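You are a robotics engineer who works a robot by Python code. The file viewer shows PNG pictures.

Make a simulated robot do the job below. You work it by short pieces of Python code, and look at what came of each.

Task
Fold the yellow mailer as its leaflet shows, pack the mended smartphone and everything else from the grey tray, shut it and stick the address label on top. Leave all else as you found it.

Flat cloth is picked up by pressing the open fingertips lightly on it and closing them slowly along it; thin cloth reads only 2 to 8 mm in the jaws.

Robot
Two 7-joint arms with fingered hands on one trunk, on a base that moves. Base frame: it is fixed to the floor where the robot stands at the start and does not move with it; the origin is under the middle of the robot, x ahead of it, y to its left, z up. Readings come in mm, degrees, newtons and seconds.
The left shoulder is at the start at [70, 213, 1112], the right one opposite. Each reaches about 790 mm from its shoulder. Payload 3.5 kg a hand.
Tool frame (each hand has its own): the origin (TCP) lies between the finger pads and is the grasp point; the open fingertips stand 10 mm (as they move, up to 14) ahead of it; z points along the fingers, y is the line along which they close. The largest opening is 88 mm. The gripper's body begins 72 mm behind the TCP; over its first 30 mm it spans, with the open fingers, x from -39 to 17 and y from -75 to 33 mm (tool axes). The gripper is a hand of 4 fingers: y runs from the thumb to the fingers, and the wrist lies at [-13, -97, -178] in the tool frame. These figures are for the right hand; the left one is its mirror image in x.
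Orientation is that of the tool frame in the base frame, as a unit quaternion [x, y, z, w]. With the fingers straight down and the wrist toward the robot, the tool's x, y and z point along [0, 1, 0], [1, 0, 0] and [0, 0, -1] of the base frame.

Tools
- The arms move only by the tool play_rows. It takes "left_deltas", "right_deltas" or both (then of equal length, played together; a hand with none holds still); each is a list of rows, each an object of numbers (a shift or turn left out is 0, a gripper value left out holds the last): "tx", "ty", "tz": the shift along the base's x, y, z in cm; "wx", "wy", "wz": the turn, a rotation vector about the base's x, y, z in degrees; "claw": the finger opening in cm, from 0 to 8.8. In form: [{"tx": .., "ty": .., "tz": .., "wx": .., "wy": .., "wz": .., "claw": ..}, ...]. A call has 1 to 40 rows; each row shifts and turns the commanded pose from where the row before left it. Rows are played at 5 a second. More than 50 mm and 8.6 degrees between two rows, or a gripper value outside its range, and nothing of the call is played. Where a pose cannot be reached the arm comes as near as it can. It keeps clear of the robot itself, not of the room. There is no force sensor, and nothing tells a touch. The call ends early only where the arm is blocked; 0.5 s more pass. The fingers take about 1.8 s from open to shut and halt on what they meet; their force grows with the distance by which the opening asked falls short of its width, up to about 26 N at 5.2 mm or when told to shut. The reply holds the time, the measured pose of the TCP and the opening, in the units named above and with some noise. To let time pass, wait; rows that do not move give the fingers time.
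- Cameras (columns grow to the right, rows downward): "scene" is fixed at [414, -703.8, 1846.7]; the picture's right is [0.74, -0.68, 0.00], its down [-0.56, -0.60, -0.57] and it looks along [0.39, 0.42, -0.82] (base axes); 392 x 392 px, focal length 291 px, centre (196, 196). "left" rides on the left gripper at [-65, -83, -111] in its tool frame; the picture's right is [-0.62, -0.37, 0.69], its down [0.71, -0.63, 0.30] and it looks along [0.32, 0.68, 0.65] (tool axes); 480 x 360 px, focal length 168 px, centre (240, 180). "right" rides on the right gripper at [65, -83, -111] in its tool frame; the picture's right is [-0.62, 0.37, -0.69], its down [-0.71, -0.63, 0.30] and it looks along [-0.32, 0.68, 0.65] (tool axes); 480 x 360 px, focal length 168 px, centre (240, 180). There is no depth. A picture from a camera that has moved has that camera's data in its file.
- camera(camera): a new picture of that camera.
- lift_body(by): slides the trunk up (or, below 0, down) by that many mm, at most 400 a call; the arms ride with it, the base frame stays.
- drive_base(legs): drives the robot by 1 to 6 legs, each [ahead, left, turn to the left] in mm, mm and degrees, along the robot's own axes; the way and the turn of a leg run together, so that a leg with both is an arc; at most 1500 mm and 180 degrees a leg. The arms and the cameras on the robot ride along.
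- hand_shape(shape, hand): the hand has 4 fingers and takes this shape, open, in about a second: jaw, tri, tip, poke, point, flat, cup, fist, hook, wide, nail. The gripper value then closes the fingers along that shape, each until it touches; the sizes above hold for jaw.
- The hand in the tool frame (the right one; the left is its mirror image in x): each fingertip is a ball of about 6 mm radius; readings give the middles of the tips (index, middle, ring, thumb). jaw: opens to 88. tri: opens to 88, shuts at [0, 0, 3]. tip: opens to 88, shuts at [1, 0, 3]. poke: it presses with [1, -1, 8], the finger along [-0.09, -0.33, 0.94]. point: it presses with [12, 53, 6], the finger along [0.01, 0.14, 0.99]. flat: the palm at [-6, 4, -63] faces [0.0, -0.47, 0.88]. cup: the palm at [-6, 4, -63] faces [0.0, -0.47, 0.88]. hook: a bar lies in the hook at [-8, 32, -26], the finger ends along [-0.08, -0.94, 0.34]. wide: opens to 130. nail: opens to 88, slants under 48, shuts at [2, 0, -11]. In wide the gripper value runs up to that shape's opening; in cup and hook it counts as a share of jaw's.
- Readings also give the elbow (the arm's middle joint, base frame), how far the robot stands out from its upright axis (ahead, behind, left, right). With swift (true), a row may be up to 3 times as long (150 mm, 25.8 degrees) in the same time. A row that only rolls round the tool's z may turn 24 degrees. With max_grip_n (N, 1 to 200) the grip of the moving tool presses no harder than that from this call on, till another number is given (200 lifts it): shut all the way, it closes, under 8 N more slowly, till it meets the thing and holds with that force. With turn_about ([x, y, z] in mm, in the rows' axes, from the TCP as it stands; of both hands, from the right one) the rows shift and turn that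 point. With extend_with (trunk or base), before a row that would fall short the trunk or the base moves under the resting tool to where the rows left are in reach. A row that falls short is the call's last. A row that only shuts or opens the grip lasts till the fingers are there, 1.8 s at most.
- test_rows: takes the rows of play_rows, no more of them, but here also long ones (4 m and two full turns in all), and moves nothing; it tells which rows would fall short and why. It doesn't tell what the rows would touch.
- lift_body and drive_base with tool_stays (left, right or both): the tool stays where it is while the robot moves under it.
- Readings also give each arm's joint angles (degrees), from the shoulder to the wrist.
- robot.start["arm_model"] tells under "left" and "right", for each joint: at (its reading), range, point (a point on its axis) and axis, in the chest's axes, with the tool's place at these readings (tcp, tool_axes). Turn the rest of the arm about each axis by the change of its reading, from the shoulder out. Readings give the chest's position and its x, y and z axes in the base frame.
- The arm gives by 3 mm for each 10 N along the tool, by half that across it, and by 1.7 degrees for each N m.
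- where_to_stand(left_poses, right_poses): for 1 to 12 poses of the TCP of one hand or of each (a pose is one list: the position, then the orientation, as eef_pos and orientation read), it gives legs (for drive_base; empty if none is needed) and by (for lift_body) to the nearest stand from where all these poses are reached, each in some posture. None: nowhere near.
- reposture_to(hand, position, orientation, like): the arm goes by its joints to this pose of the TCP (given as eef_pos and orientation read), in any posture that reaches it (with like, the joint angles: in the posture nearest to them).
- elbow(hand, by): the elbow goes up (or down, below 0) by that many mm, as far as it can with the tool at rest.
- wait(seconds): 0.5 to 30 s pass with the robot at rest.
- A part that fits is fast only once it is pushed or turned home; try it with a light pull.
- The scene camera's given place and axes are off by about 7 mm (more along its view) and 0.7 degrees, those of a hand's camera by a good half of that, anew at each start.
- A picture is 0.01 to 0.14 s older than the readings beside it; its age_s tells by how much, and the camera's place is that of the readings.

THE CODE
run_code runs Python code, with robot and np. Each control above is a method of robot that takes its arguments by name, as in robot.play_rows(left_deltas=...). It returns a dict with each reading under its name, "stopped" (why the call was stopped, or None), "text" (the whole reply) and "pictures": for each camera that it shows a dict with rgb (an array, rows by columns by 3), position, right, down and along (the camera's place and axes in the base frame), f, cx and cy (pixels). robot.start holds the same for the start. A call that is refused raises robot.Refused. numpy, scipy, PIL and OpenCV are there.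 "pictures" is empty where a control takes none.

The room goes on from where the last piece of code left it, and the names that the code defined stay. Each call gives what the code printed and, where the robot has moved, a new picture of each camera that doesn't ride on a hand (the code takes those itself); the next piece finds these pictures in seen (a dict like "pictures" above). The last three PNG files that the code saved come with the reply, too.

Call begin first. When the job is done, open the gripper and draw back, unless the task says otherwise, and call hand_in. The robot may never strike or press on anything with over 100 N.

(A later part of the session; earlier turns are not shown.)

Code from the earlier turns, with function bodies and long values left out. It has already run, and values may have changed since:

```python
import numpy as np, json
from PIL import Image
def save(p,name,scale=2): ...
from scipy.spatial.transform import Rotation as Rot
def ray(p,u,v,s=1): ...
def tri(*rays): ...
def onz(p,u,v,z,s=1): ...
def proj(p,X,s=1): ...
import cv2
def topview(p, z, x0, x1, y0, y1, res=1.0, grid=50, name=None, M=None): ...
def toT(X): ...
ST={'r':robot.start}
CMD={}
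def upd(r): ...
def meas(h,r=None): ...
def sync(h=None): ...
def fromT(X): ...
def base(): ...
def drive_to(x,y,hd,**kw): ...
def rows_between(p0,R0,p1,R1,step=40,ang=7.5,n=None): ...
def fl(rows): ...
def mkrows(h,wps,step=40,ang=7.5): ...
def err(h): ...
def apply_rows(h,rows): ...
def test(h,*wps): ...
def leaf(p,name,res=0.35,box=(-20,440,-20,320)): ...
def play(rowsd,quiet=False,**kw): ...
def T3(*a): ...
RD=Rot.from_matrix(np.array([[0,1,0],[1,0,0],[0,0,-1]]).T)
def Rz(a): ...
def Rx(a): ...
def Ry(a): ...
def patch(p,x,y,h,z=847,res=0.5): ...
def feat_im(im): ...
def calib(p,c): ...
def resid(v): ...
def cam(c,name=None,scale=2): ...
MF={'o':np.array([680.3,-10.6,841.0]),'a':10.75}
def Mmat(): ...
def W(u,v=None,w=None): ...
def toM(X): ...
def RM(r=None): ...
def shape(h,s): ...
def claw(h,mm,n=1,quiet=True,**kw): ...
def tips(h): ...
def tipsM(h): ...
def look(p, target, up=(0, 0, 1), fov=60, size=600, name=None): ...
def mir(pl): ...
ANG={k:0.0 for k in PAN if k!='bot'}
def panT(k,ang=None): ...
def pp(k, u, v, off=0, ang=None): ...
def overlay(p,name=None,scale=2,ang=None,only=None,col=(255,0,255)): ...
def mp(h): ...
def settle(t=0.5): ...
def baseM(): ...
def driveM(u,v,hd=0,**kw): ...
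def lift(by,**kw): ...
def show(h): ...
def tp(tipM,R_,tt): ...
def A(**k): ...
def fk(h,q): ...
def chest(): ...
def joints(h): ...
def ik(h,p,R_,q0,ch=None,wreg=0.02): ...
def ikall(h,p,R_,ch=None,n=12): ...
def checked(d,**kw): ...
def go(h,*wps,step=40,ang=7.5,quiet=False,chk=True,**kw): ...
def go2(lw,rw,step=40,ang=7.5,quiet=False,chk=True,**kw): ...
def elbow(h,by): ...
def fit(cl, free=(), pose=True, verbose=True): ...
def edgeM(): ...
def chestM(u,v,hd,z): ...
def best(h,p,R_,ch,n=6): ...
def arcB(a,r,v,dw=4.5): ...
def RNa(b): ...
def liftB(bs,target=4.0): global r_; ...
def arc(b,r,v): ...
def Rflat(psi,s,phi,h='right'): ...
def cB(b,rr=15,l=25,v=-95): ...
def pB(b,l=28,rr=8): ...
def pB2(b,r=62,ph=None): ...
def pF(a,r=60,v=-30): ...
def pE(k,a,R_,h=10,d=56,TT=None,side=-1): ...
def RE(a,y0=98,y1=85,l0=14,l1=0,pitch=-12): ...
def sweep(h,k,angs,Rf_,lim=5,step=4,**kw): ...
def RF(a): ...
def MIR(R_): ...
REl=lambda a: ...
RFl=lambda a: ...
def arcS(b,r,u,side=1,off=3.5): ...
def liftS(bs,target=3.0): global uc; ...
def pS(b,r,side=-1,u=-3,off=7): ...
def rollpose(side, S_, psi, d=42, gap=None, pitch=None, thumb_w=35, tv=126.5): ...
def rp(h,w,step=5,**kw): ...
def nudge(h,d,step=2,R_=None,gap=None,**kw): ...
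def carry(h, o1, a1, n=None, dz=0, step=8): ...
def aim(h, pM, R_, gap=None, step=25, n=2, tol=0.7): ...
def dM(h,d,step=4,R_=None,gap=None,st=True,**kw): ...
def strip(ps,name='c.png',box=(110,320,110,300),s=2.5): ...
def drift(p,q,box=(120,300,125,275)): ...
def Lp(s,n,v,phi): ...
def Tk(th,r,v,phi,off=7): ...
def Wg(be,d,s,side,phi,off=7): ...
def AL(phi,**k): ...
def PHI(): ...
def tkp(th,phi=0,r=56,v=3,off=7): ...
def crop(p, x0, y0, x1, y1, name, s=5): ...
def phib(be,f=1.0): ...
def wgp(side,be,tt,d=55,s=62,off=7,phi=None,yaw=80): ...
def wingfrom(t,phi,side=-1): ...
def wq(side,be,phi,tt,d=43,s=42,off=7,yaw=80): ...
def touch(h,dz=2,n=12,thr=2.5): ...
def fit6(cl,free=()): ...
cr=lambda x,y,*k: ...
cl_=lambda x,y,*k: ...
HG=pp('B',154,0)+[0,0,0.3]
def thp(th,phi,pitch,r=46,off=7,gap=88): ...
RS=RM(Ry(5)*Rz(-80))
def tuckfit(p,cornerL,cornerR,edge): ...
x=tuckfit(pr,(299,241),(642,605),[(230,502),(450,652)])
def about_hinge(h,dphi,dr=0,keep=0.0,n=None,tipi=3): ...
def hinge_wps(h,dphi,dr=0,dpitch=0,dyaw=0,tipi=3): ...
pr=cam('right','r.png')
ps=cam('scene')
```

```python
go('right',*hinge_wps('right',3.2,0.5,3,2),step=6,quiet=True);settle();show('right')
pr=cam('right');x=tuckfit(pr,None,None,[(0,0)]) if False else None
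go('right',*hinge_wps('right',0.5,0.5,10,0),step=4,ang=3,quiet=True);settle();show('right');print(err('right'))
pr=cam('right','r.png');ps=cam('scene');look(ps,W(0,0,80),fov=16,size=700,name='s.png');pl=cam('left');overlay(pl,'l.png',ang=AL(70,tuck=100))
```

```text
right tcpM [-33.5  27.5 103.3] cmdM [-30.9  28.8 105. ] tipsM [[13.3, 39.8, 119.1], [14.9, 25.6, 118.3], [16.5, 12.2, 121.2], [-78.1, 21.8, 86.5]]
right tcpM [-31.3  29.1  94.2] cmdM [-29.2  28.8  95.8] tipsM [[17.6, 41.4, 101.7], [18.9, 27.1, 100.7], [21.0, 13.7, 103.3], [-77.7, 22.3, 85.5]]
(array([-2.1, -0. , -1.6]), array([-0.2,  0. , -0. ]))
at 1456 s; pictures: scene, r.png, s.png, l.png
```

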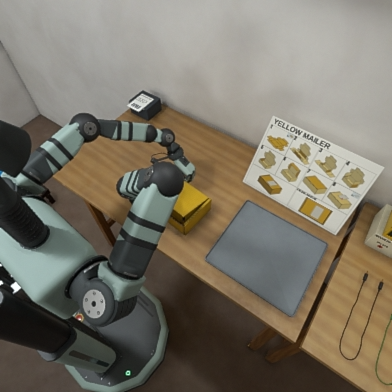

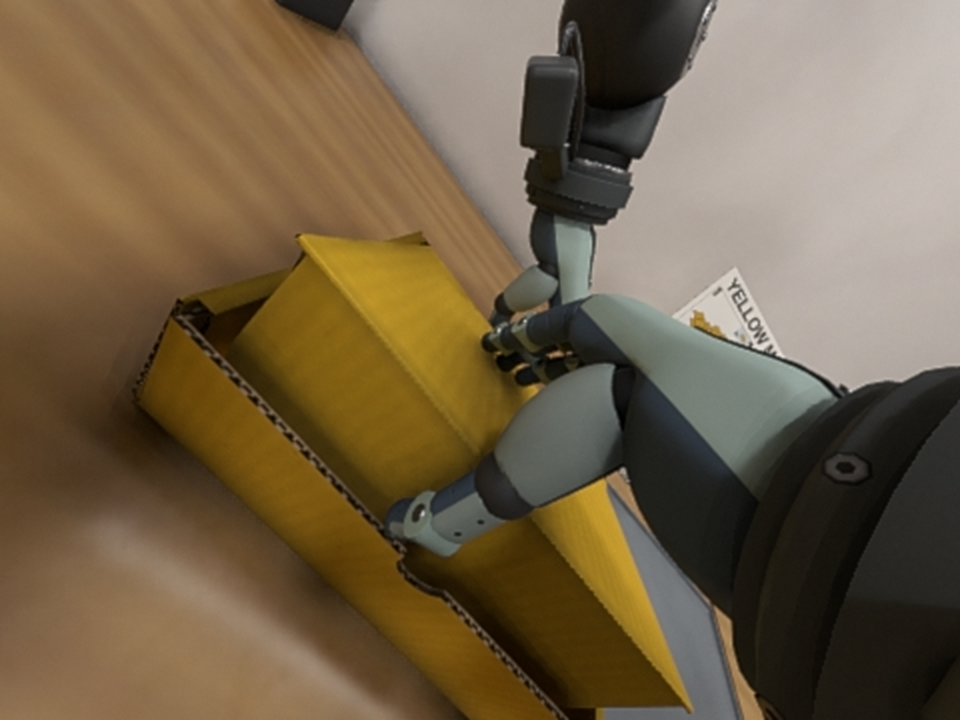

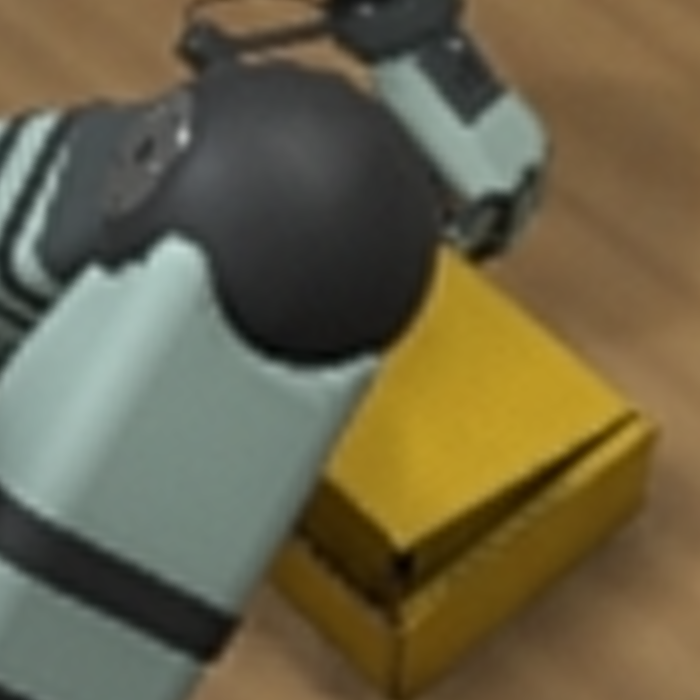

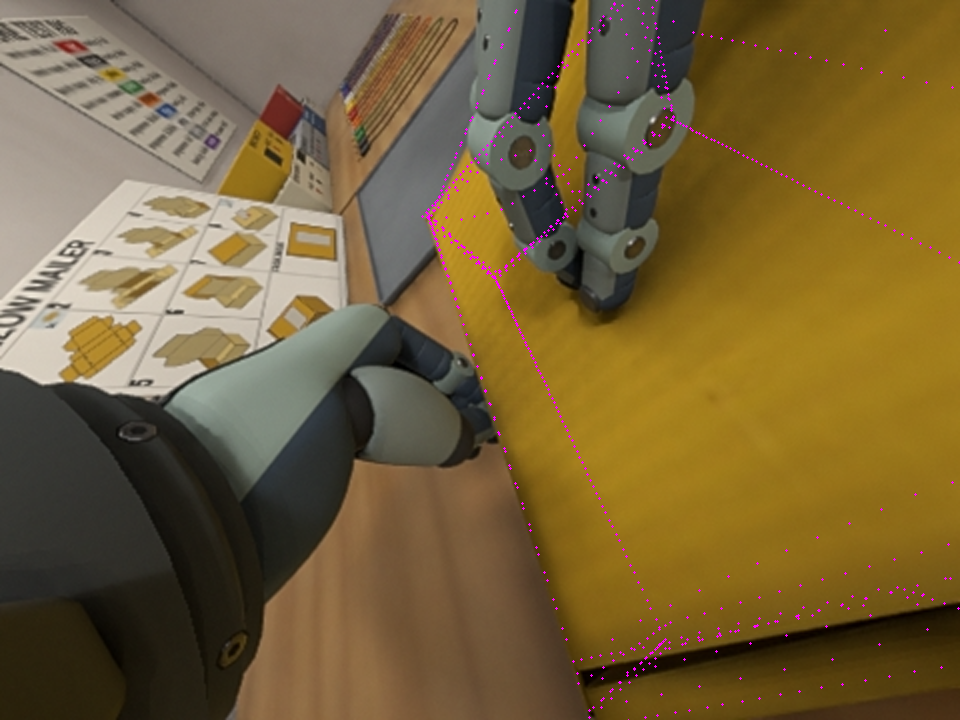

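```python
dM('right',(-8,0,2),step=2)
dM('right',(-12,0,12),step=3)
pr=cam('right','r.png');pl=cam('left');overlay(pl,'l.png',ang=AL(73,tuck=98))
```

```text
right tcp [-38.1  29.4  97. ] tips [[10.7, 41.6, 104.7], [12.6, 27.7, 103.5], [14.2, 13.9, 106.2], [-86.2, 22.8, 86.6]] gap 85.4
right tcp [-50.8  29.3 107.6] tips [[-3.5, 40.8, 115.3], [-0.8, 26.8, 111.8], [1.5, 13.8, 116.7], [-99.0, 22.6, 97.4]] gap 85.4
at 1462 s; pictures: scene, r.png, l.png
```

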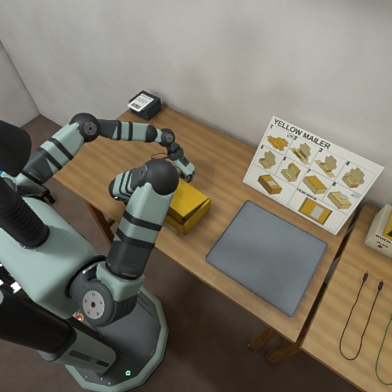

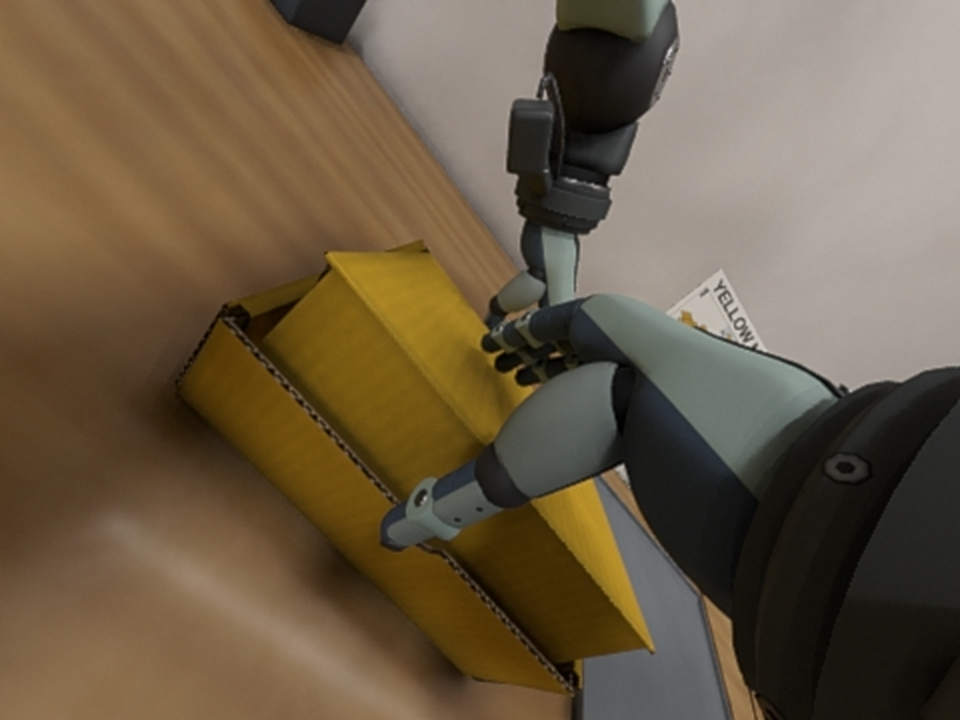

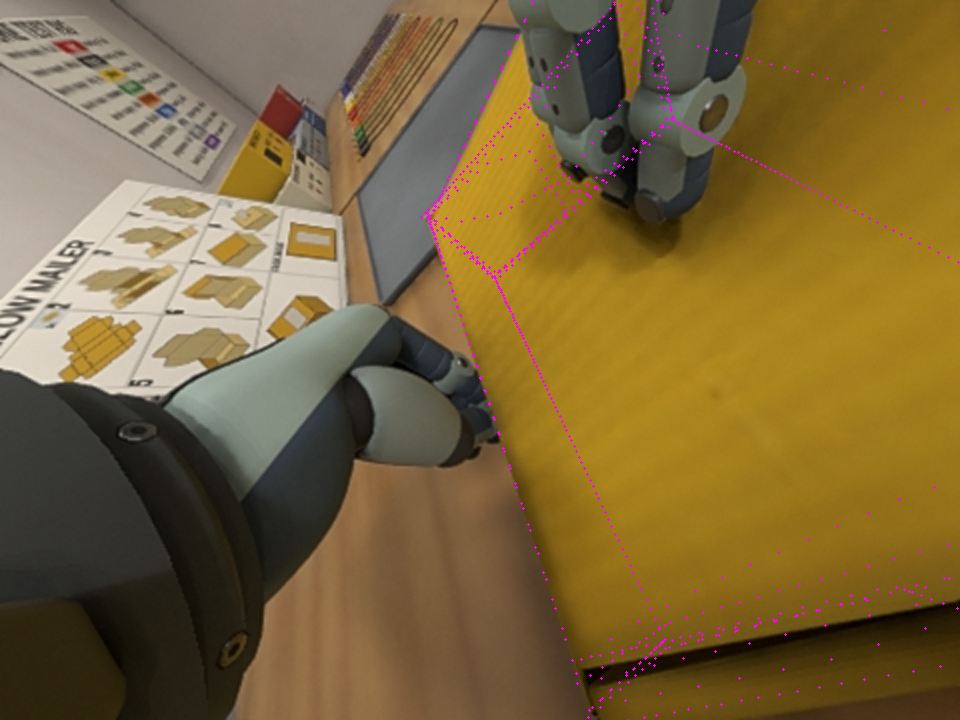

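```python
go('left',(W(96,30,60),RS),(W(96,40,100),RS),(W(94,190,115),RS),(W(20,230,70),RM(Rz(-80)*Ry(-30))),step=25,quiet=True)
tr=tips('right');RP=RM(Rz(25)*Ry(0))
go('right',tp((-5,27,135),CMD['right'][1],tr[1]),tp((-45,-5,140),RP,tr[1]),step=15,quiet=True)
go('right',*[tp(Lp(122,-7,-5,f),RP,tr[1]) for f in (72,76,80,84,87)],step=4,quiet=True);settle();show('right');print(err('right'))
pr=cam('right','r.png');pl=cam('left');overlay(pl,'l.png',ang=AL(87,tuck=92))
```

```text
right tcpM [-96.5 -16.1  95.1] cmdM [-97.  -16.7  97.1] tipsM [[-54.0, 8.6, 93.2], [-49.4, -3.7, 92.8], [-41.3, -15.8, 95.2], [-141.8, -36.7, 94.4]]
(array([ 0.4,  0.7, -2. ]), array([ 0.2,  0.1, -0.1]))
at 1471 s; pictures: scene, r.png, l.png
```

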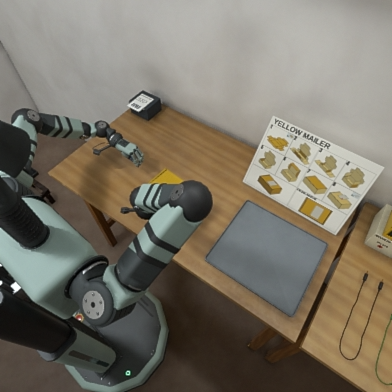

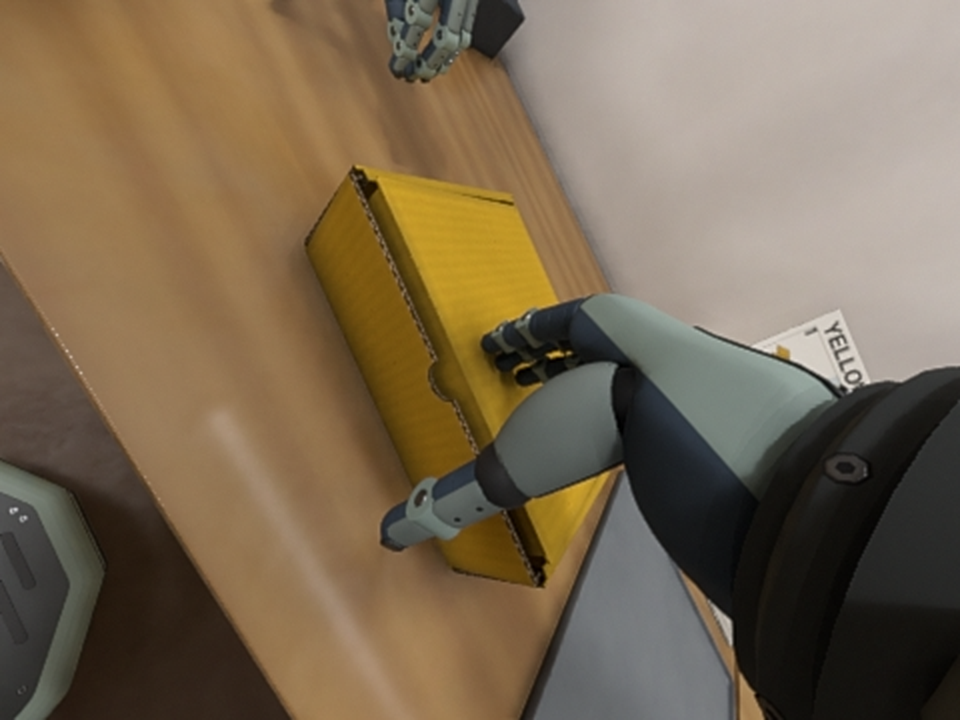

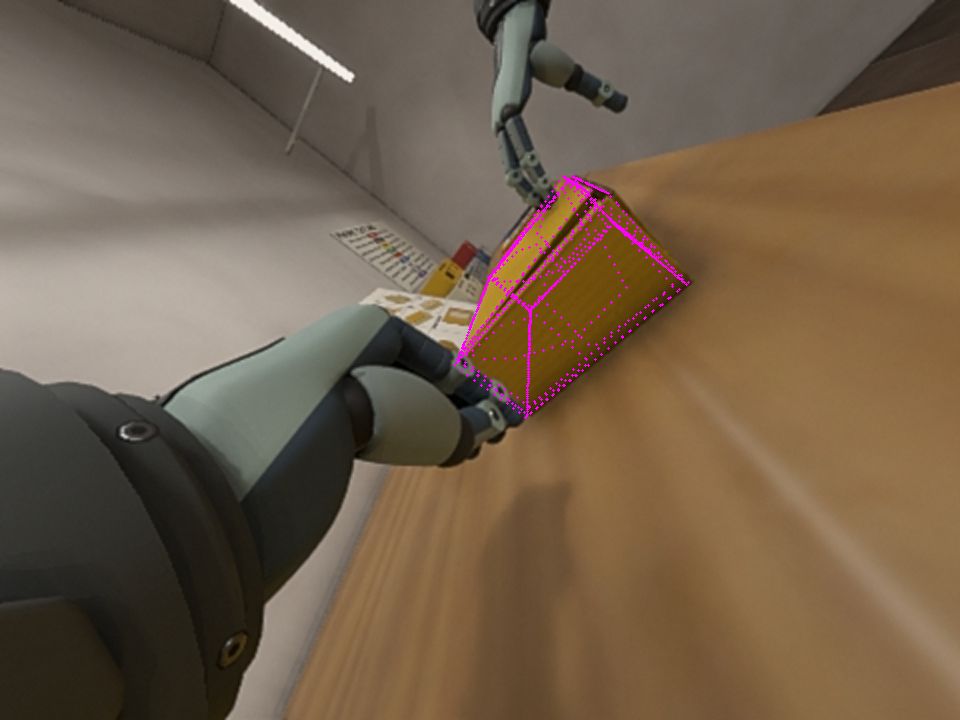

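```python
for i in range(7):
    dM('right',(0,0,-2));e=err('right')[0][2];print('   err',e)
    if e>1.5 or tipsM('right')[1][2]<80.5: break
pl0=cam('left')
dM('right',(0,0,40),step=5);settle(2)
pl=cam('left');pr=cam('right','r.png')
a=look(pl0,W(0,110,60),fov=45,size=600)['rgb'];b=look(pl,W(0,110,60),fov=45,size=600)['rgb'];Image.fromarray(np.hstack([a,b])).save('l.png')
```

```text
right tcp [-98.3 -16.7  92.7] tips [[-55.8, 8.0, 90.8], [-50.1, -5.0, 88.3], [-43.1, -16.3, 92.8], [-143.6, -37.3, 92.0]] gap 85.2
   err -2.397671381530472
right tcp [-97.7 -15.1  91. ] tips [[-55.2, 9.6, 89.1], [-48.3, -2.4, 87.1], [-42.5, -14.7, 91.1], [-143.0, -35.6, 90.3]] gap 85.6
   err -2.0976713815305175
right tcp [-98.4 -15.2  88.2] tips [[-55.9, 9.5, 86.3], [-50.8, -3.8, 85.6], [-43.2, -14.8, 88.3], [-143.7, -35.7, 87.5]] gap 83.9
   err -2.897671381530472
right tcp [-98.1 -16.6  87.7] tips [[-55.6, 8.1, 85.8], [-48.9, -3.6, 83.5], [-42.8, -16.3, 87.8], [-143.4, -37.2, 87.0]] gap 85.2
   err -1.397671381530472
right tcp [-98.6 -16.3  84.6] tips [[-56.0, 8.4, 82.6], [-48.5, -4.0, 81.2], [-43.3, -15.9, 84.5], [-143.8, -36.8, 84.0]] gap 84.9
   err -2.4976713815304947
right tcp [-97.7 -16.2  84.3] tips [[-55.0, 8.4, 82.7], [-48.8, -3.2, 81.2], [-42.4, -15.9, 84.8], [-142.9, -36.7, 83.3]] gap 85.6
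   err -0.7976713815305629
right tcp [-97.4 -15.9  84.2] tips [[-54.8, 8.8, 82.9], [-49.1, -3.5, 81.6], [-42.2, -15.5, 85.0], [-142.7, -36.5, 82.9]] gap 84.9
   err 1.102328618469528
right tcp [-98.7 -15.5 121. ] tips [[-56.1, 9.2, 119.2], [-49.0, -3.2, 118.3], [-43.4, -15.2, 121.2], [-144.0, -35.9, 120.3]] gap 85.4
at 1484 s; pictures: scene, r.png, l.png
```

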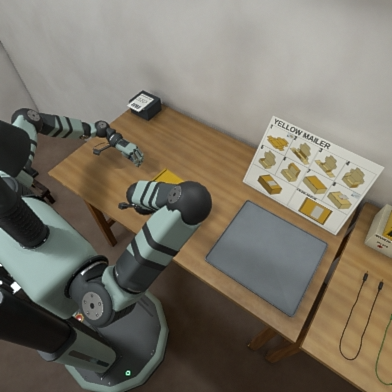

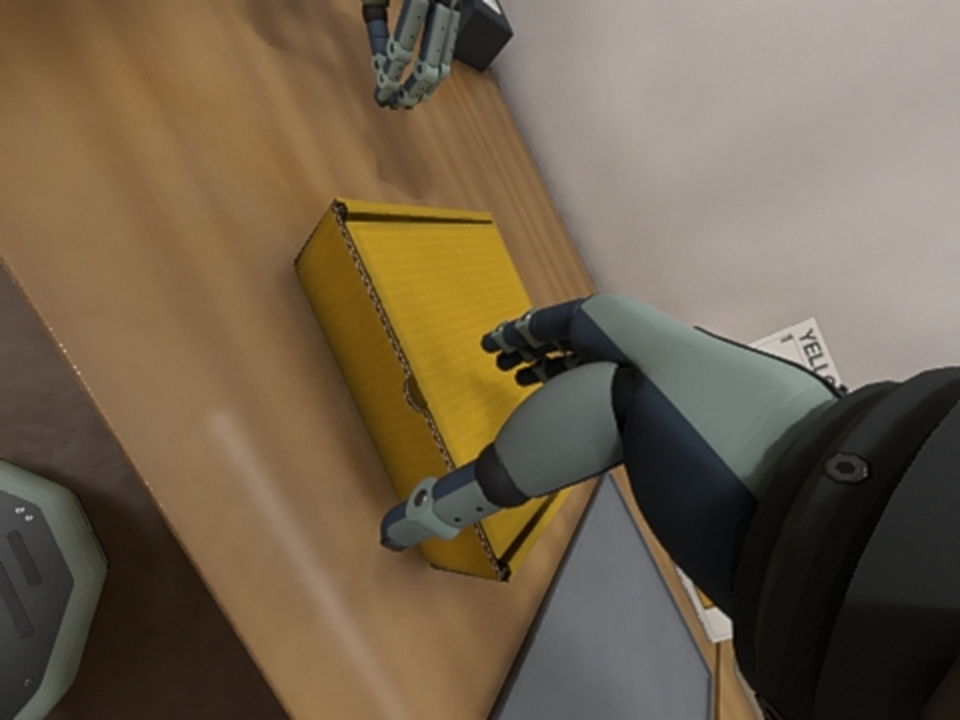

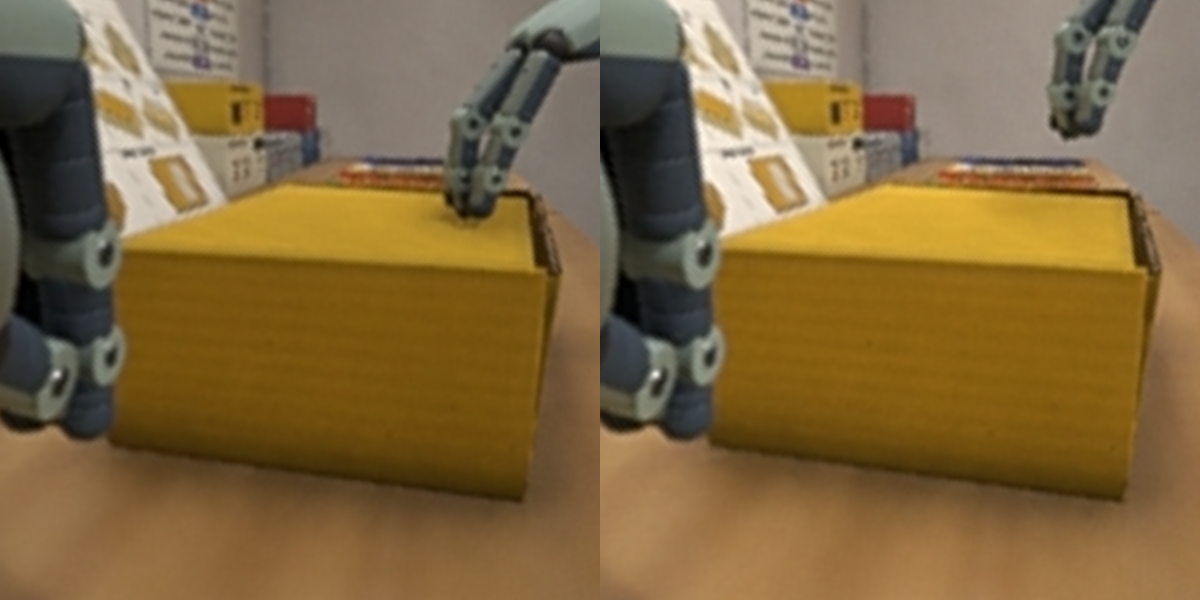

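```python
ANG.update(lid=91.3-ANG['B']+90,tuck=89)
go('right',(W(-100,-200,200),RM(Rz(40)*Ry(-5))),step=30,quiet=True)
go('left',(W(20,240,170),RM(Rz(-50)*Ry(-15)),88),(W(80,330,200),RM(Rz(20)*Ry(-15))),step=30,quiet=True);settle()
pl=cam('left','l.png');print(toT(pl['position']))
look(pl,[1050,380,900],fov=30,size=700,name='l1.png')
ps=cam('scene');look(ps,[1050,380,900],fov=12,size=700,name='s.png')
```

```text
[ 747.1 -120.  1126.7]
at 1491 s; pictures: scene, l.png, l1.png, s.png
```

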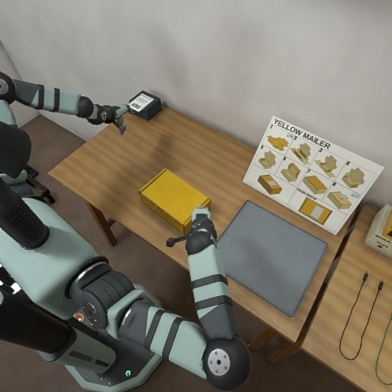

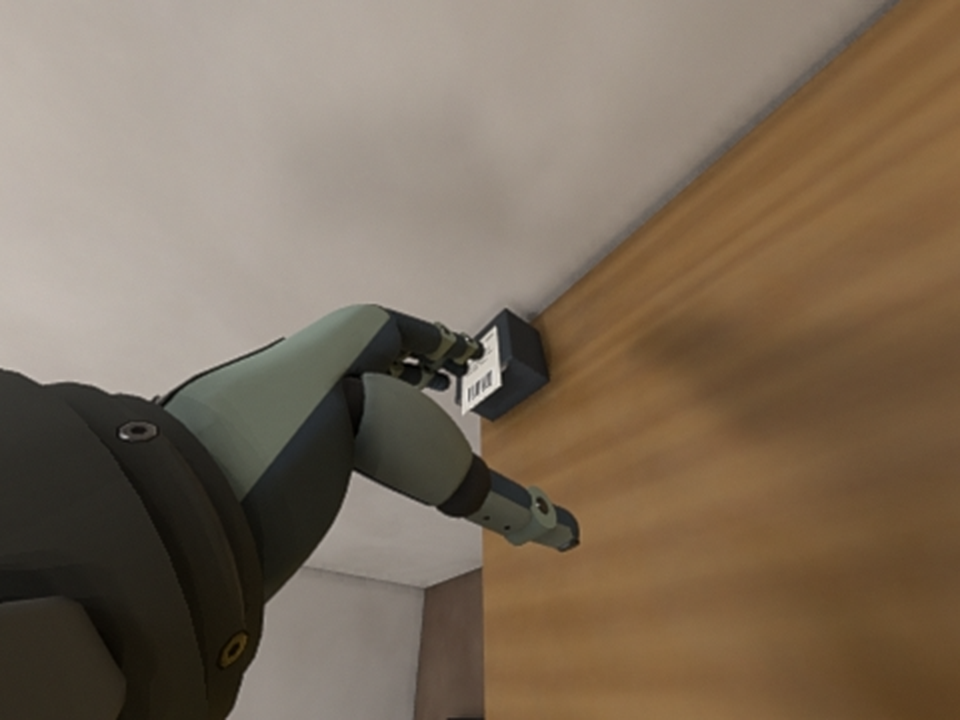

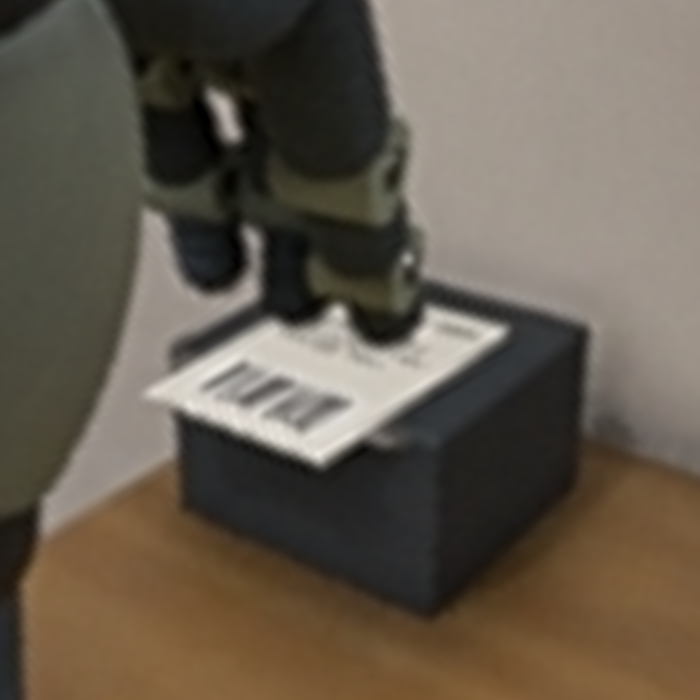

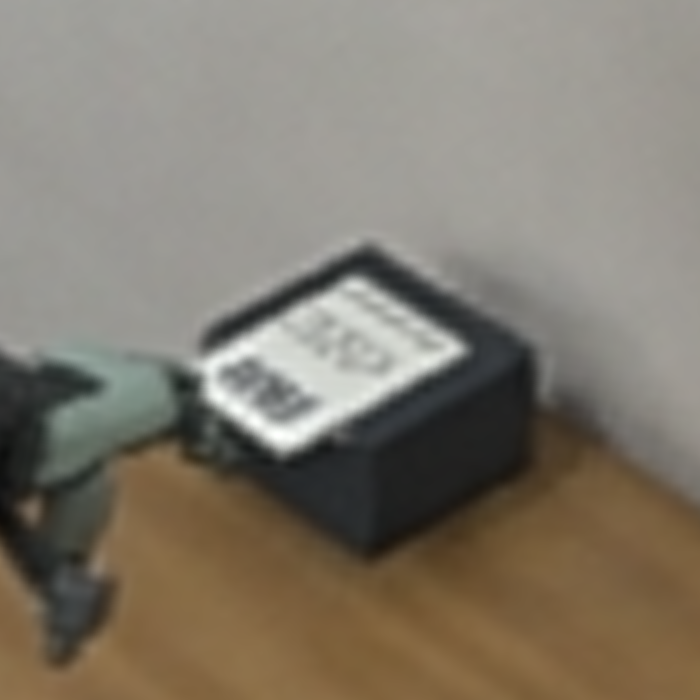

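```python
ql=look(pl,[1050,380,900],fov=30,size=700);qs=look(ps,[1050,380,900],fov=12,size=700)
def tri2(*obs):
    A_=np.zeros((3,3));b=np.zeros(3);L=[]
    for q,x,y,*s in obs:
        s=s[0] if s else 1
        d=q['along']*q['f']+(x/s-q['cx'])*q['right']+(y/s-q['cy'])*q['down'];d/=np.linalg.norm(d);Pm=np.eye(3)-np.outer(d,d);A_+=Pm;b+=Pm@q['position'];L.append((Pm,q['position']))
    X=np.linalg.solve(A_,b);return X,[round(float(np.linalg.norm(Pm@(X-o))),1) for Pm,o in L]
for nm,a,b in [('lFR',(325,467),(283,457)),('lFL',(143,397),(193,377)),('lBR',(511,324),(470,349)),('dFRb',(427,616),(368,558)),('dFRt',(442,437),(366,440)),('dBRt',(587,328),(535,349))]:
    X,e=tri2((ql,*a),(qs,*b));print(nm,toT(X),e)
for px in [(427,616),(183,510),(577,485)]: print(toT(onz(ql,*px,841,1)))
print(toT(np.array([*base()[:2],0])),base())
```

```text
lFR [1015.1   88.8  916.2] [1.9, 1.9]
lFL [1046.   193.2  890.1] [2.8, 2.8]
lBR [1132.9   91.   917. ] [0.4, 0.4]
dFRb [1050.4   71.8  846.3] [2.5, 2.5]
dFRt [1045.4   66.6  921.3] [2.8, 2.8]
dBRt [1160.   74.  911.] [1.8, 1.8]
[1053.1   72.8  841. ]
[1051.1  185.3  841. ]
[1158.4   70.1  841. ]
[ 233.9 -292.4    0. ] [ 291.2 -235.4    7.2]
at 1491 s; pictures: none, as the robot has not moved
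```

```python
RT=lambda r=None: Rz(12.4)*(r if r is not None else Rot.identity())*RD
go('right',(fromT([860,-860,1000]),RT(Rz(10)*Ry(-20))),step=35,quiet=True);settle()
pr=cam('right','r.png')
BL,BR,TL=np.array([1084,-277,847.]),np.array([1155,-694,847.]),np.array([1232,-253,1108.])
def leaf(p,a0,a1,b0,b1,name,res=0.25):
    ex=(BR-BL)/np.linalg.norm(BR-BL);ey=(TL-BL)-((TL-BL)@ex)*ex;ey/=np.linalg.norm(ey)
    X,Y=np.meshgrid(np.arange(a0,a1,res),np.arange(b1,b0,-res));Q=BL+X[...,None]*ex+Y[...,None]*ey
    uv=proj(p,Q).astype(np.float32)-0.5;im=cv2.remap(np.asarray(p['rgb']).astype(np.uint8),uv[...,0],uv[...,1],cv2.INTER_CUBIC);Image.fromarray(im).save(name)
leaf(pr,0,430,-5,200,'c.png',0.33)
```

```text
at 1497 s; pictures: scene, r.png, c.png
```

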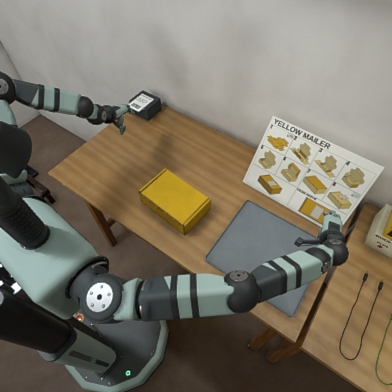

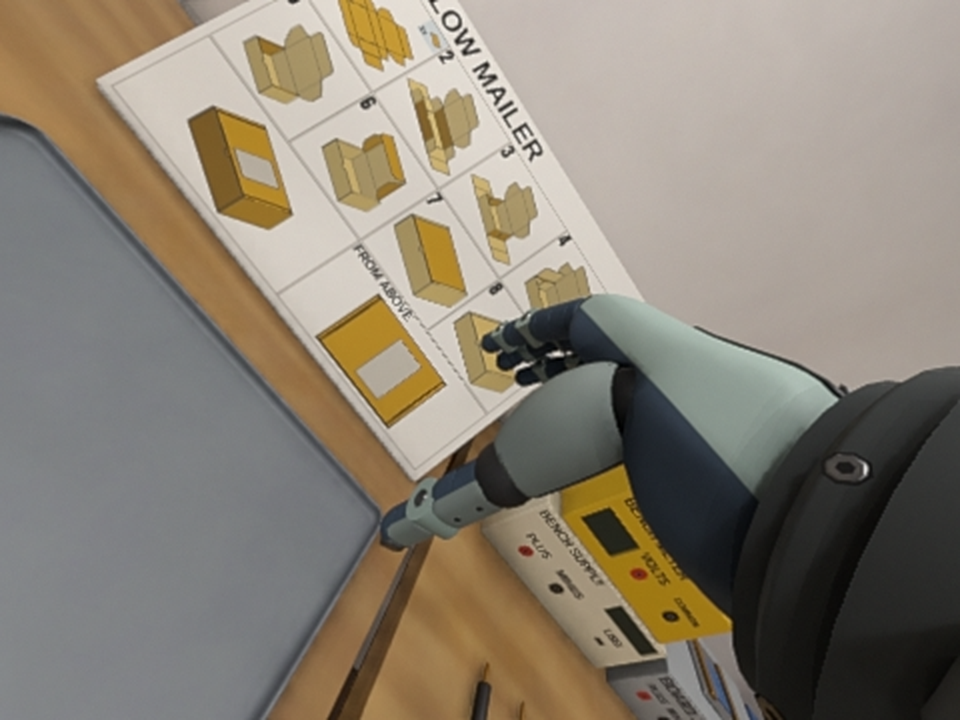

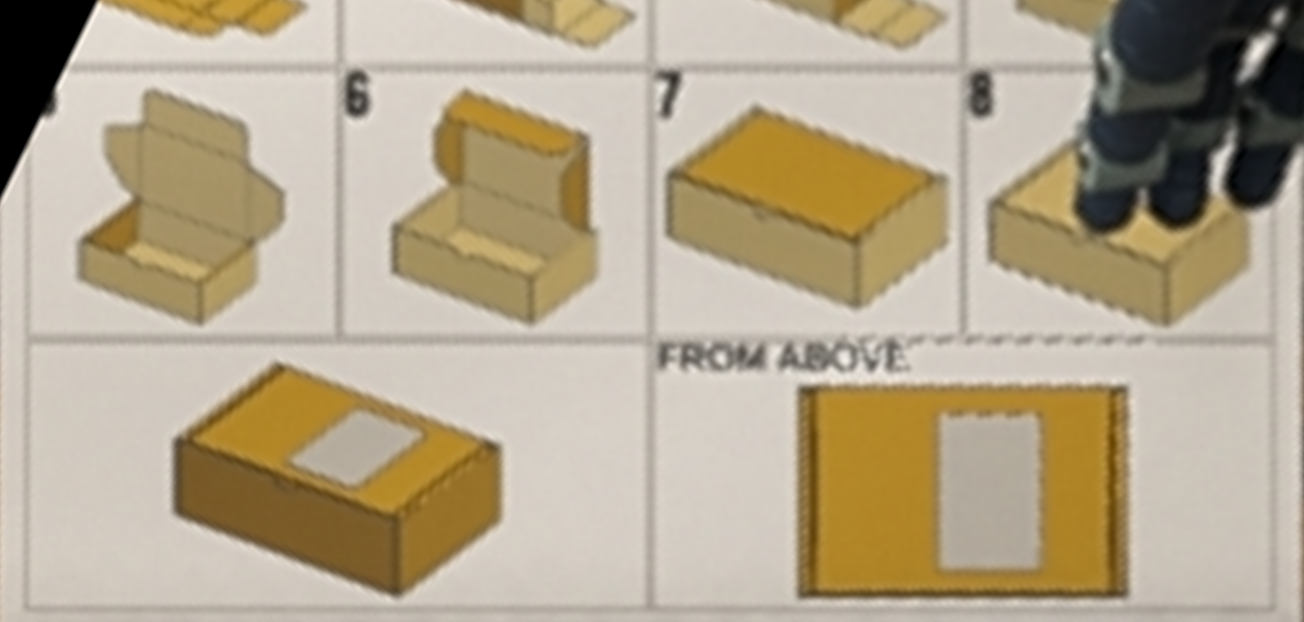

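```python
go2([(fromT([740,-130,1030]),RT(Rz(0)*Ry(-15)))],[(fromT([690,-560,1040]),RT(Rz(20)*Ry(-10)))],step=35,quiet=True)
t=fromT([235,-70,0]);drive_to(t[0],t[1],12.4);settle();sync();lift(-70)
print(toT(np.array([*base()[:2],0])),toT(meas('left')[0]),toT(meas('right')[0]))
go('left',(fromT([900,175,985]),RT(Ry(-35)),50),step=25,quiet=True);settle()
pa=cam('left','l.png');print(toT(pa['position']),joints('left'))
```

```text
base [246.9 -19.9  12.5] None
chest [244.1, -20.3, 1093.7] None
[236.9 -72.4   0. ] [723.5 135.4 957.8] [ 710.4 -295.1  969.5]
[ 769.   109.7 1028.6] [134.5  31.3  20.2 101.5   5.4  35.  -33.3]
at 1509 s; pictures: scene, l.png
```

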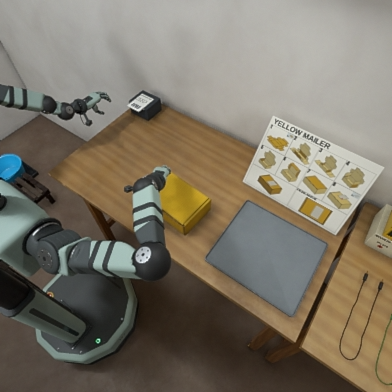

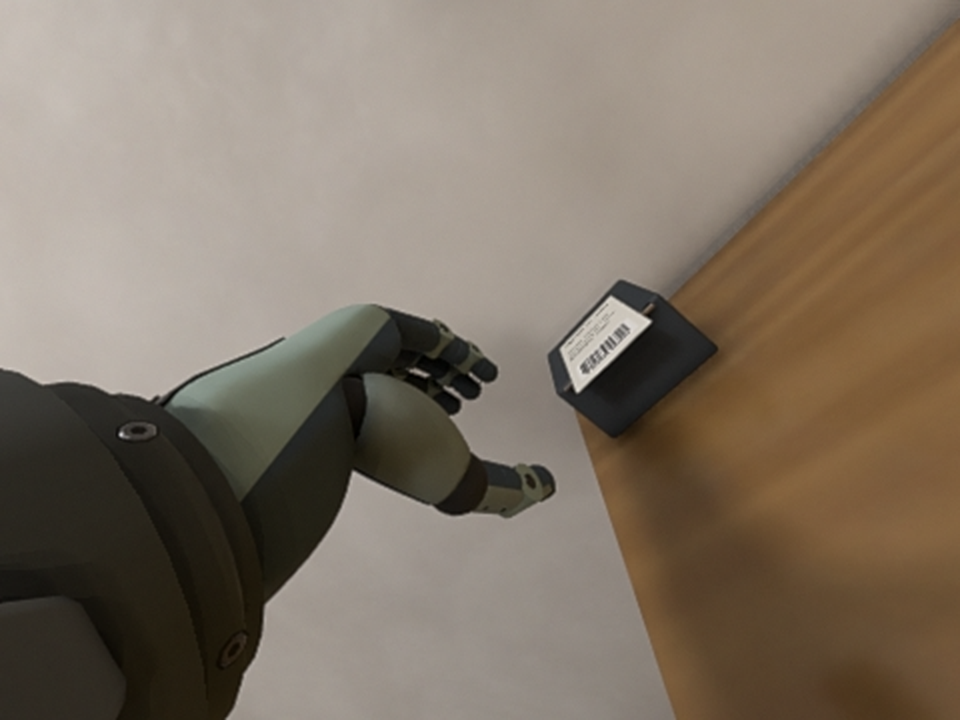

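```python
go('left',(fromT([960,215,1000]),RT(Rz(-5)*Ry(-25))),step=25,quiet=True);settle()
pb=cam('left');qb=look(pb,fromT([1060,128,917]),fov=45,size=800,name='b.png')
RL=RT(Ry(-60))
go('left',(fromT([930,150,960]),RT(Ry(-50))),(fromT([960,128,920]),RL,40),step=20,quiet=True);settle()
pc=cam('left');qc=look(pc,fromT([1060,128,905]),fov=45,size=800,name='c.png');qa=look(pa,fromT([1060,128,917]),fov=35,size=800,name='a.png');print(toT(pb['position']),toT(pc['position']),joints('left'))
```

```text
[ 831.7  164.8 1066.7] [822.1  63.3 905.2] [106.1  15.9  13.   79.8 -31.3  63.7 -44.4]
at 1513 s; pictures: scene, b.png, c.png, a.png
```

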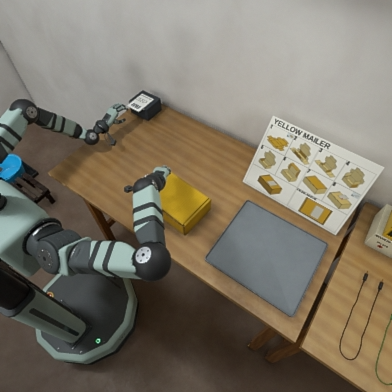

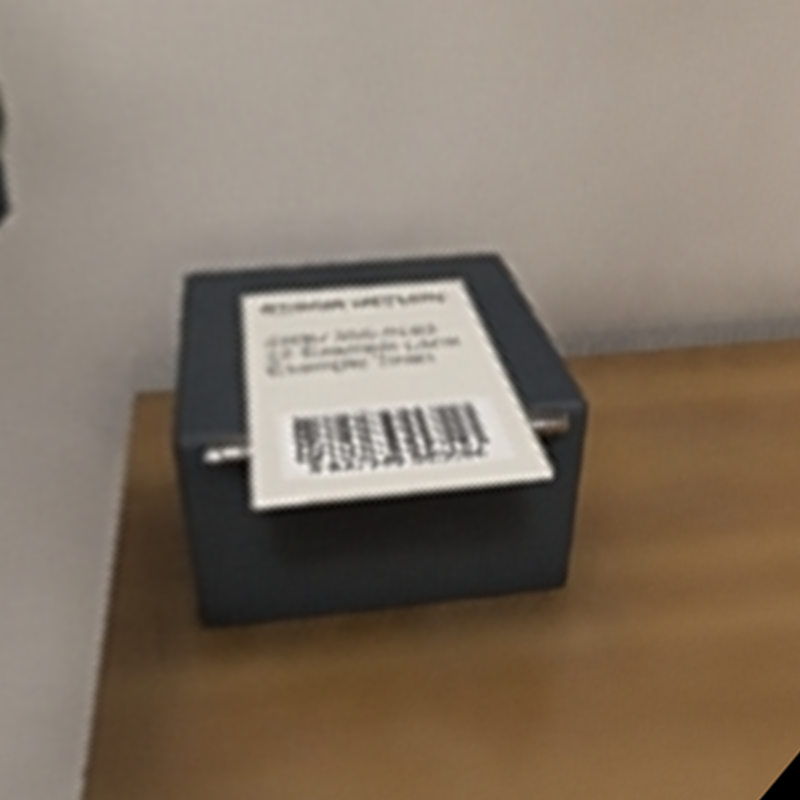

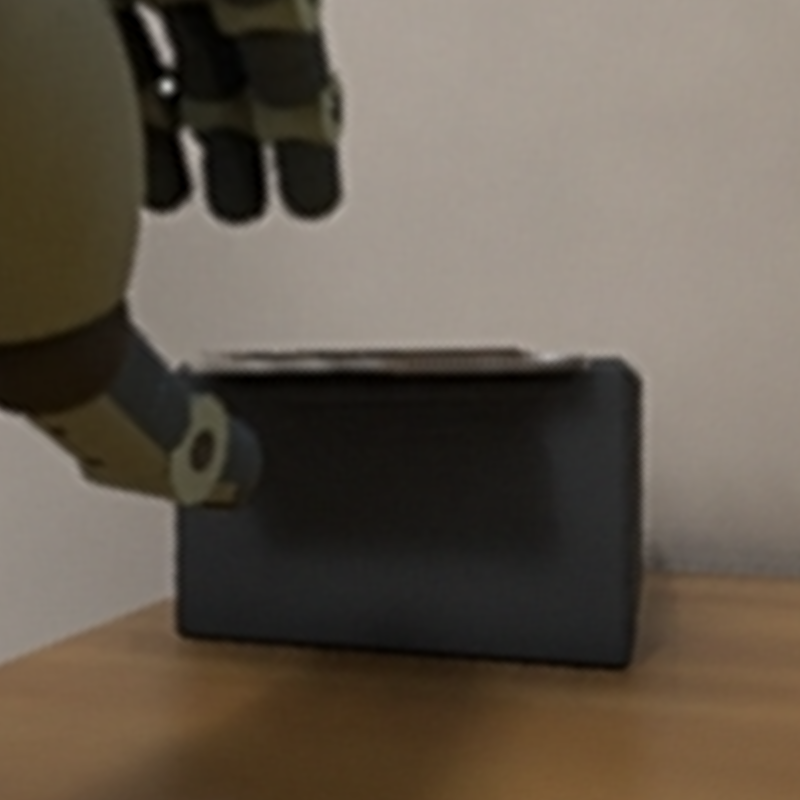

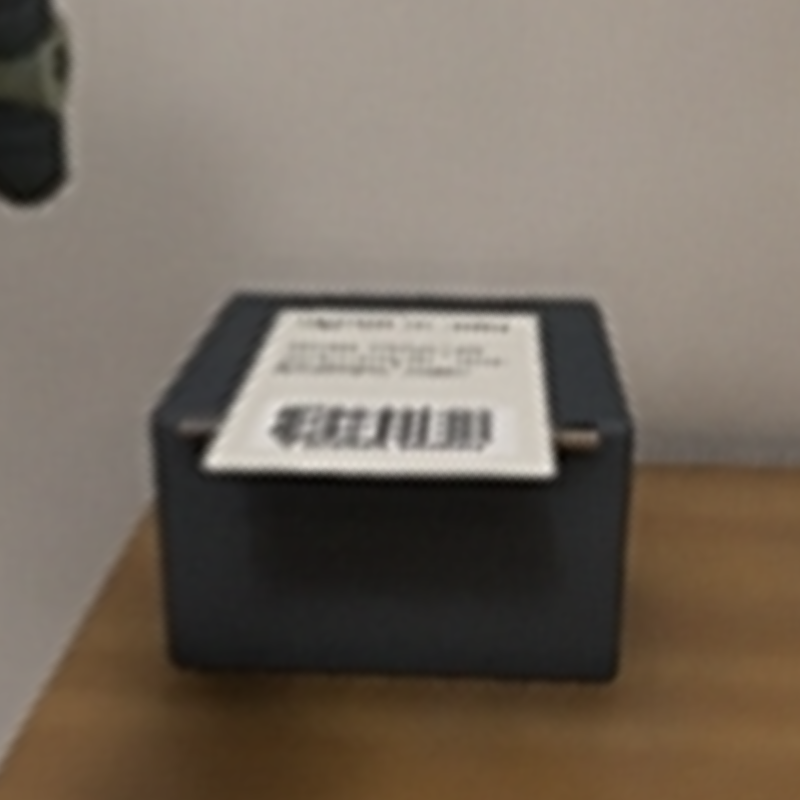

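```python
for nm,obs in [('FL',[(qa,202,470),(qb,253,509),(qc,203,356)]),('FR',[(qa,556,477),(qb,554,476),(qc,524,350)]),('BL',[(qa,278,311),(qb,243,294)]),('BR',[(qa,539,314),(qb,460,279)]),('dBL',[(qa,172,668),(qb,202,628),(qc,180,637)]),('dBR',[(qa,616,682),(qb,566,587),(qc,630,667)]),('barL',[(qa,180,428),(qb,205,457)]),('barR',[(qa,600,438),(qb,568,422),(qc,588,365)])]:
    X,e=tri2(*obs);print(nm,toT(X),e)
```

```text
FL [1024.4  169.   913.5] [1.1, 2.7, 3.8]
FR [1022.4   92.1  914.6] [0.5, 1.6, 1.3]
BL [1139.1  170.6  914.9] [0.1, 0.1]
BR [1144.2   91.4  913.1] [1.2, 1.2]
dBL [1057.6  190.2  839.9] [1.1, 2.1, 1.6]
dBR [1055.1   71.6  841.5] [0.5, 1.6, 1.3]
barL [1050.8  182.3  911.1] [1.4, 1.4]
barR [1048.6   80.4  912.7] [0.6, 1.2, 0.6]
at 1513 s; pictures: none, as the robot has not moved
```

```python
RL=RT(Ry(-63))
shape('left','tri');claw('left',26);settle();print(tips('left'))
def aimW(h,t,R_,gap=None,step=15,n=2,tol=0.7):
    t=np.array(t,float);go(h,(t,R_,gap),step=step,quiet=True);settle()
    for i in range(n):
        e=meas(h)[0]-t
        if np.abs(e).max()<tol: break
        go(h,(CMD[h][0]-e,R_),quiet=True);settle()
def tipsT(h): p,R_=meas(h);return np.array([toT(p+R_.apply(t)) for t in tips(h)]).round(1)
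def dT(h,d,step=4,R_=None,gap=None,**kw):
    p,R0=CMD[h];go(h,(p+Rz(12.4).apply(np.array(d,float)),R_ or R0,gap),step=step,quiet=True,**kw);settle()
    print(h,'tcpT',toT(meas(h)[0]),'tips',tipsT(h)[[0,1,3]].tolist(),'err',err(h)[0],'gap',ST['r'][h+'_finger_gap'])
aimW('left',fromT([1005,130.5,915.5]),RL)
dT('left',(26,0,0),step=5)
p=cam('left','l.png');look(p,fromT([1040,130,914]),fov=35,size=800,name='c.png')
```

```text
[[ -6.8  17.8   4.3]
 [  7.5  18.8   2.9]
 [ 21.4  -6.3 -46. ]
 [ -0.2 -17.8   3.2]]
left tcpT [1030.5  129.8  915. ] tips [[1042.4, 123.0, 928.9], [1041.7, 137.3, 930.4], [1025.3, 129.7, 897.7]] err [-1.6  1.4  0.4] gap 23.9
at 1523 s; pictures: scene, l.png, c.png
```

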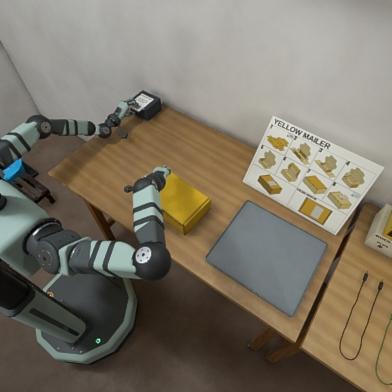

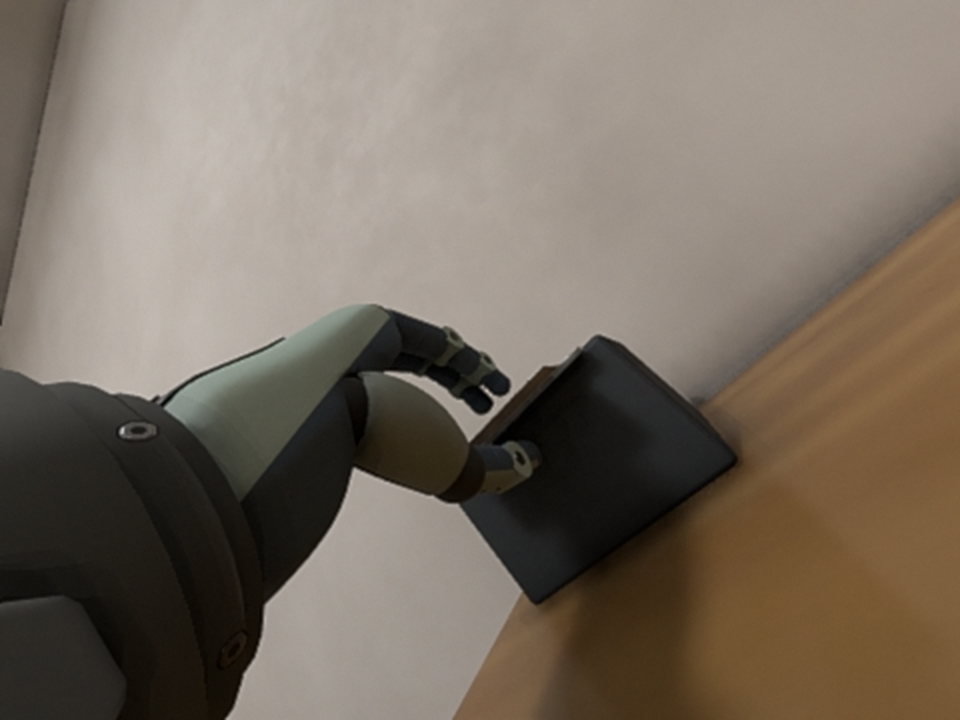

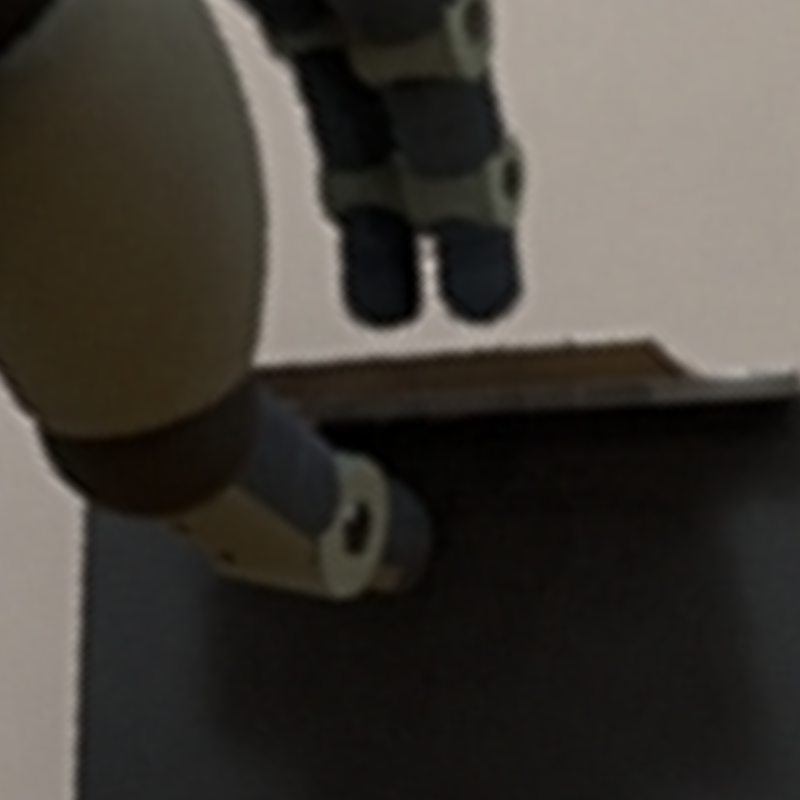

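```python
dT('left',(3,0,0.5),step=2)
play({'left':[{'claw':0}]},True,max_grip_n=7);settle(1);print(tipsT('left'),ST['r']['left_finger_gap'],err('left'))
p=cam('left','l.png');look(p,fromT([1040,130,914]),fov=35,size=800,name='c.png');ps=cam('scene');look(ps,fromT([1060,130,900]),fov=12,size=600,name='s.png')
```

```text
left tcpT [1035.7  130.7  914.9] tips [[1047.6, 123.9, 928.8], [1046.9, 138.2, 930.3], [1030.5, 130.6, 897.6]] err [ 0.4  2.8 -0.2] gap 23.9
[[1041.3  122.5  919.4]
 [1040.6  137.7  919.3]
 [ 984.5  150.   937. ]
 [1034.3  130.2  910. ]] 0.0 (array([0.1, 1.5, 1.6]), array([ 0.2, -0.6, -0. ]))
at 1527 s; pictures: scene, l.png, c.png, s.png
```

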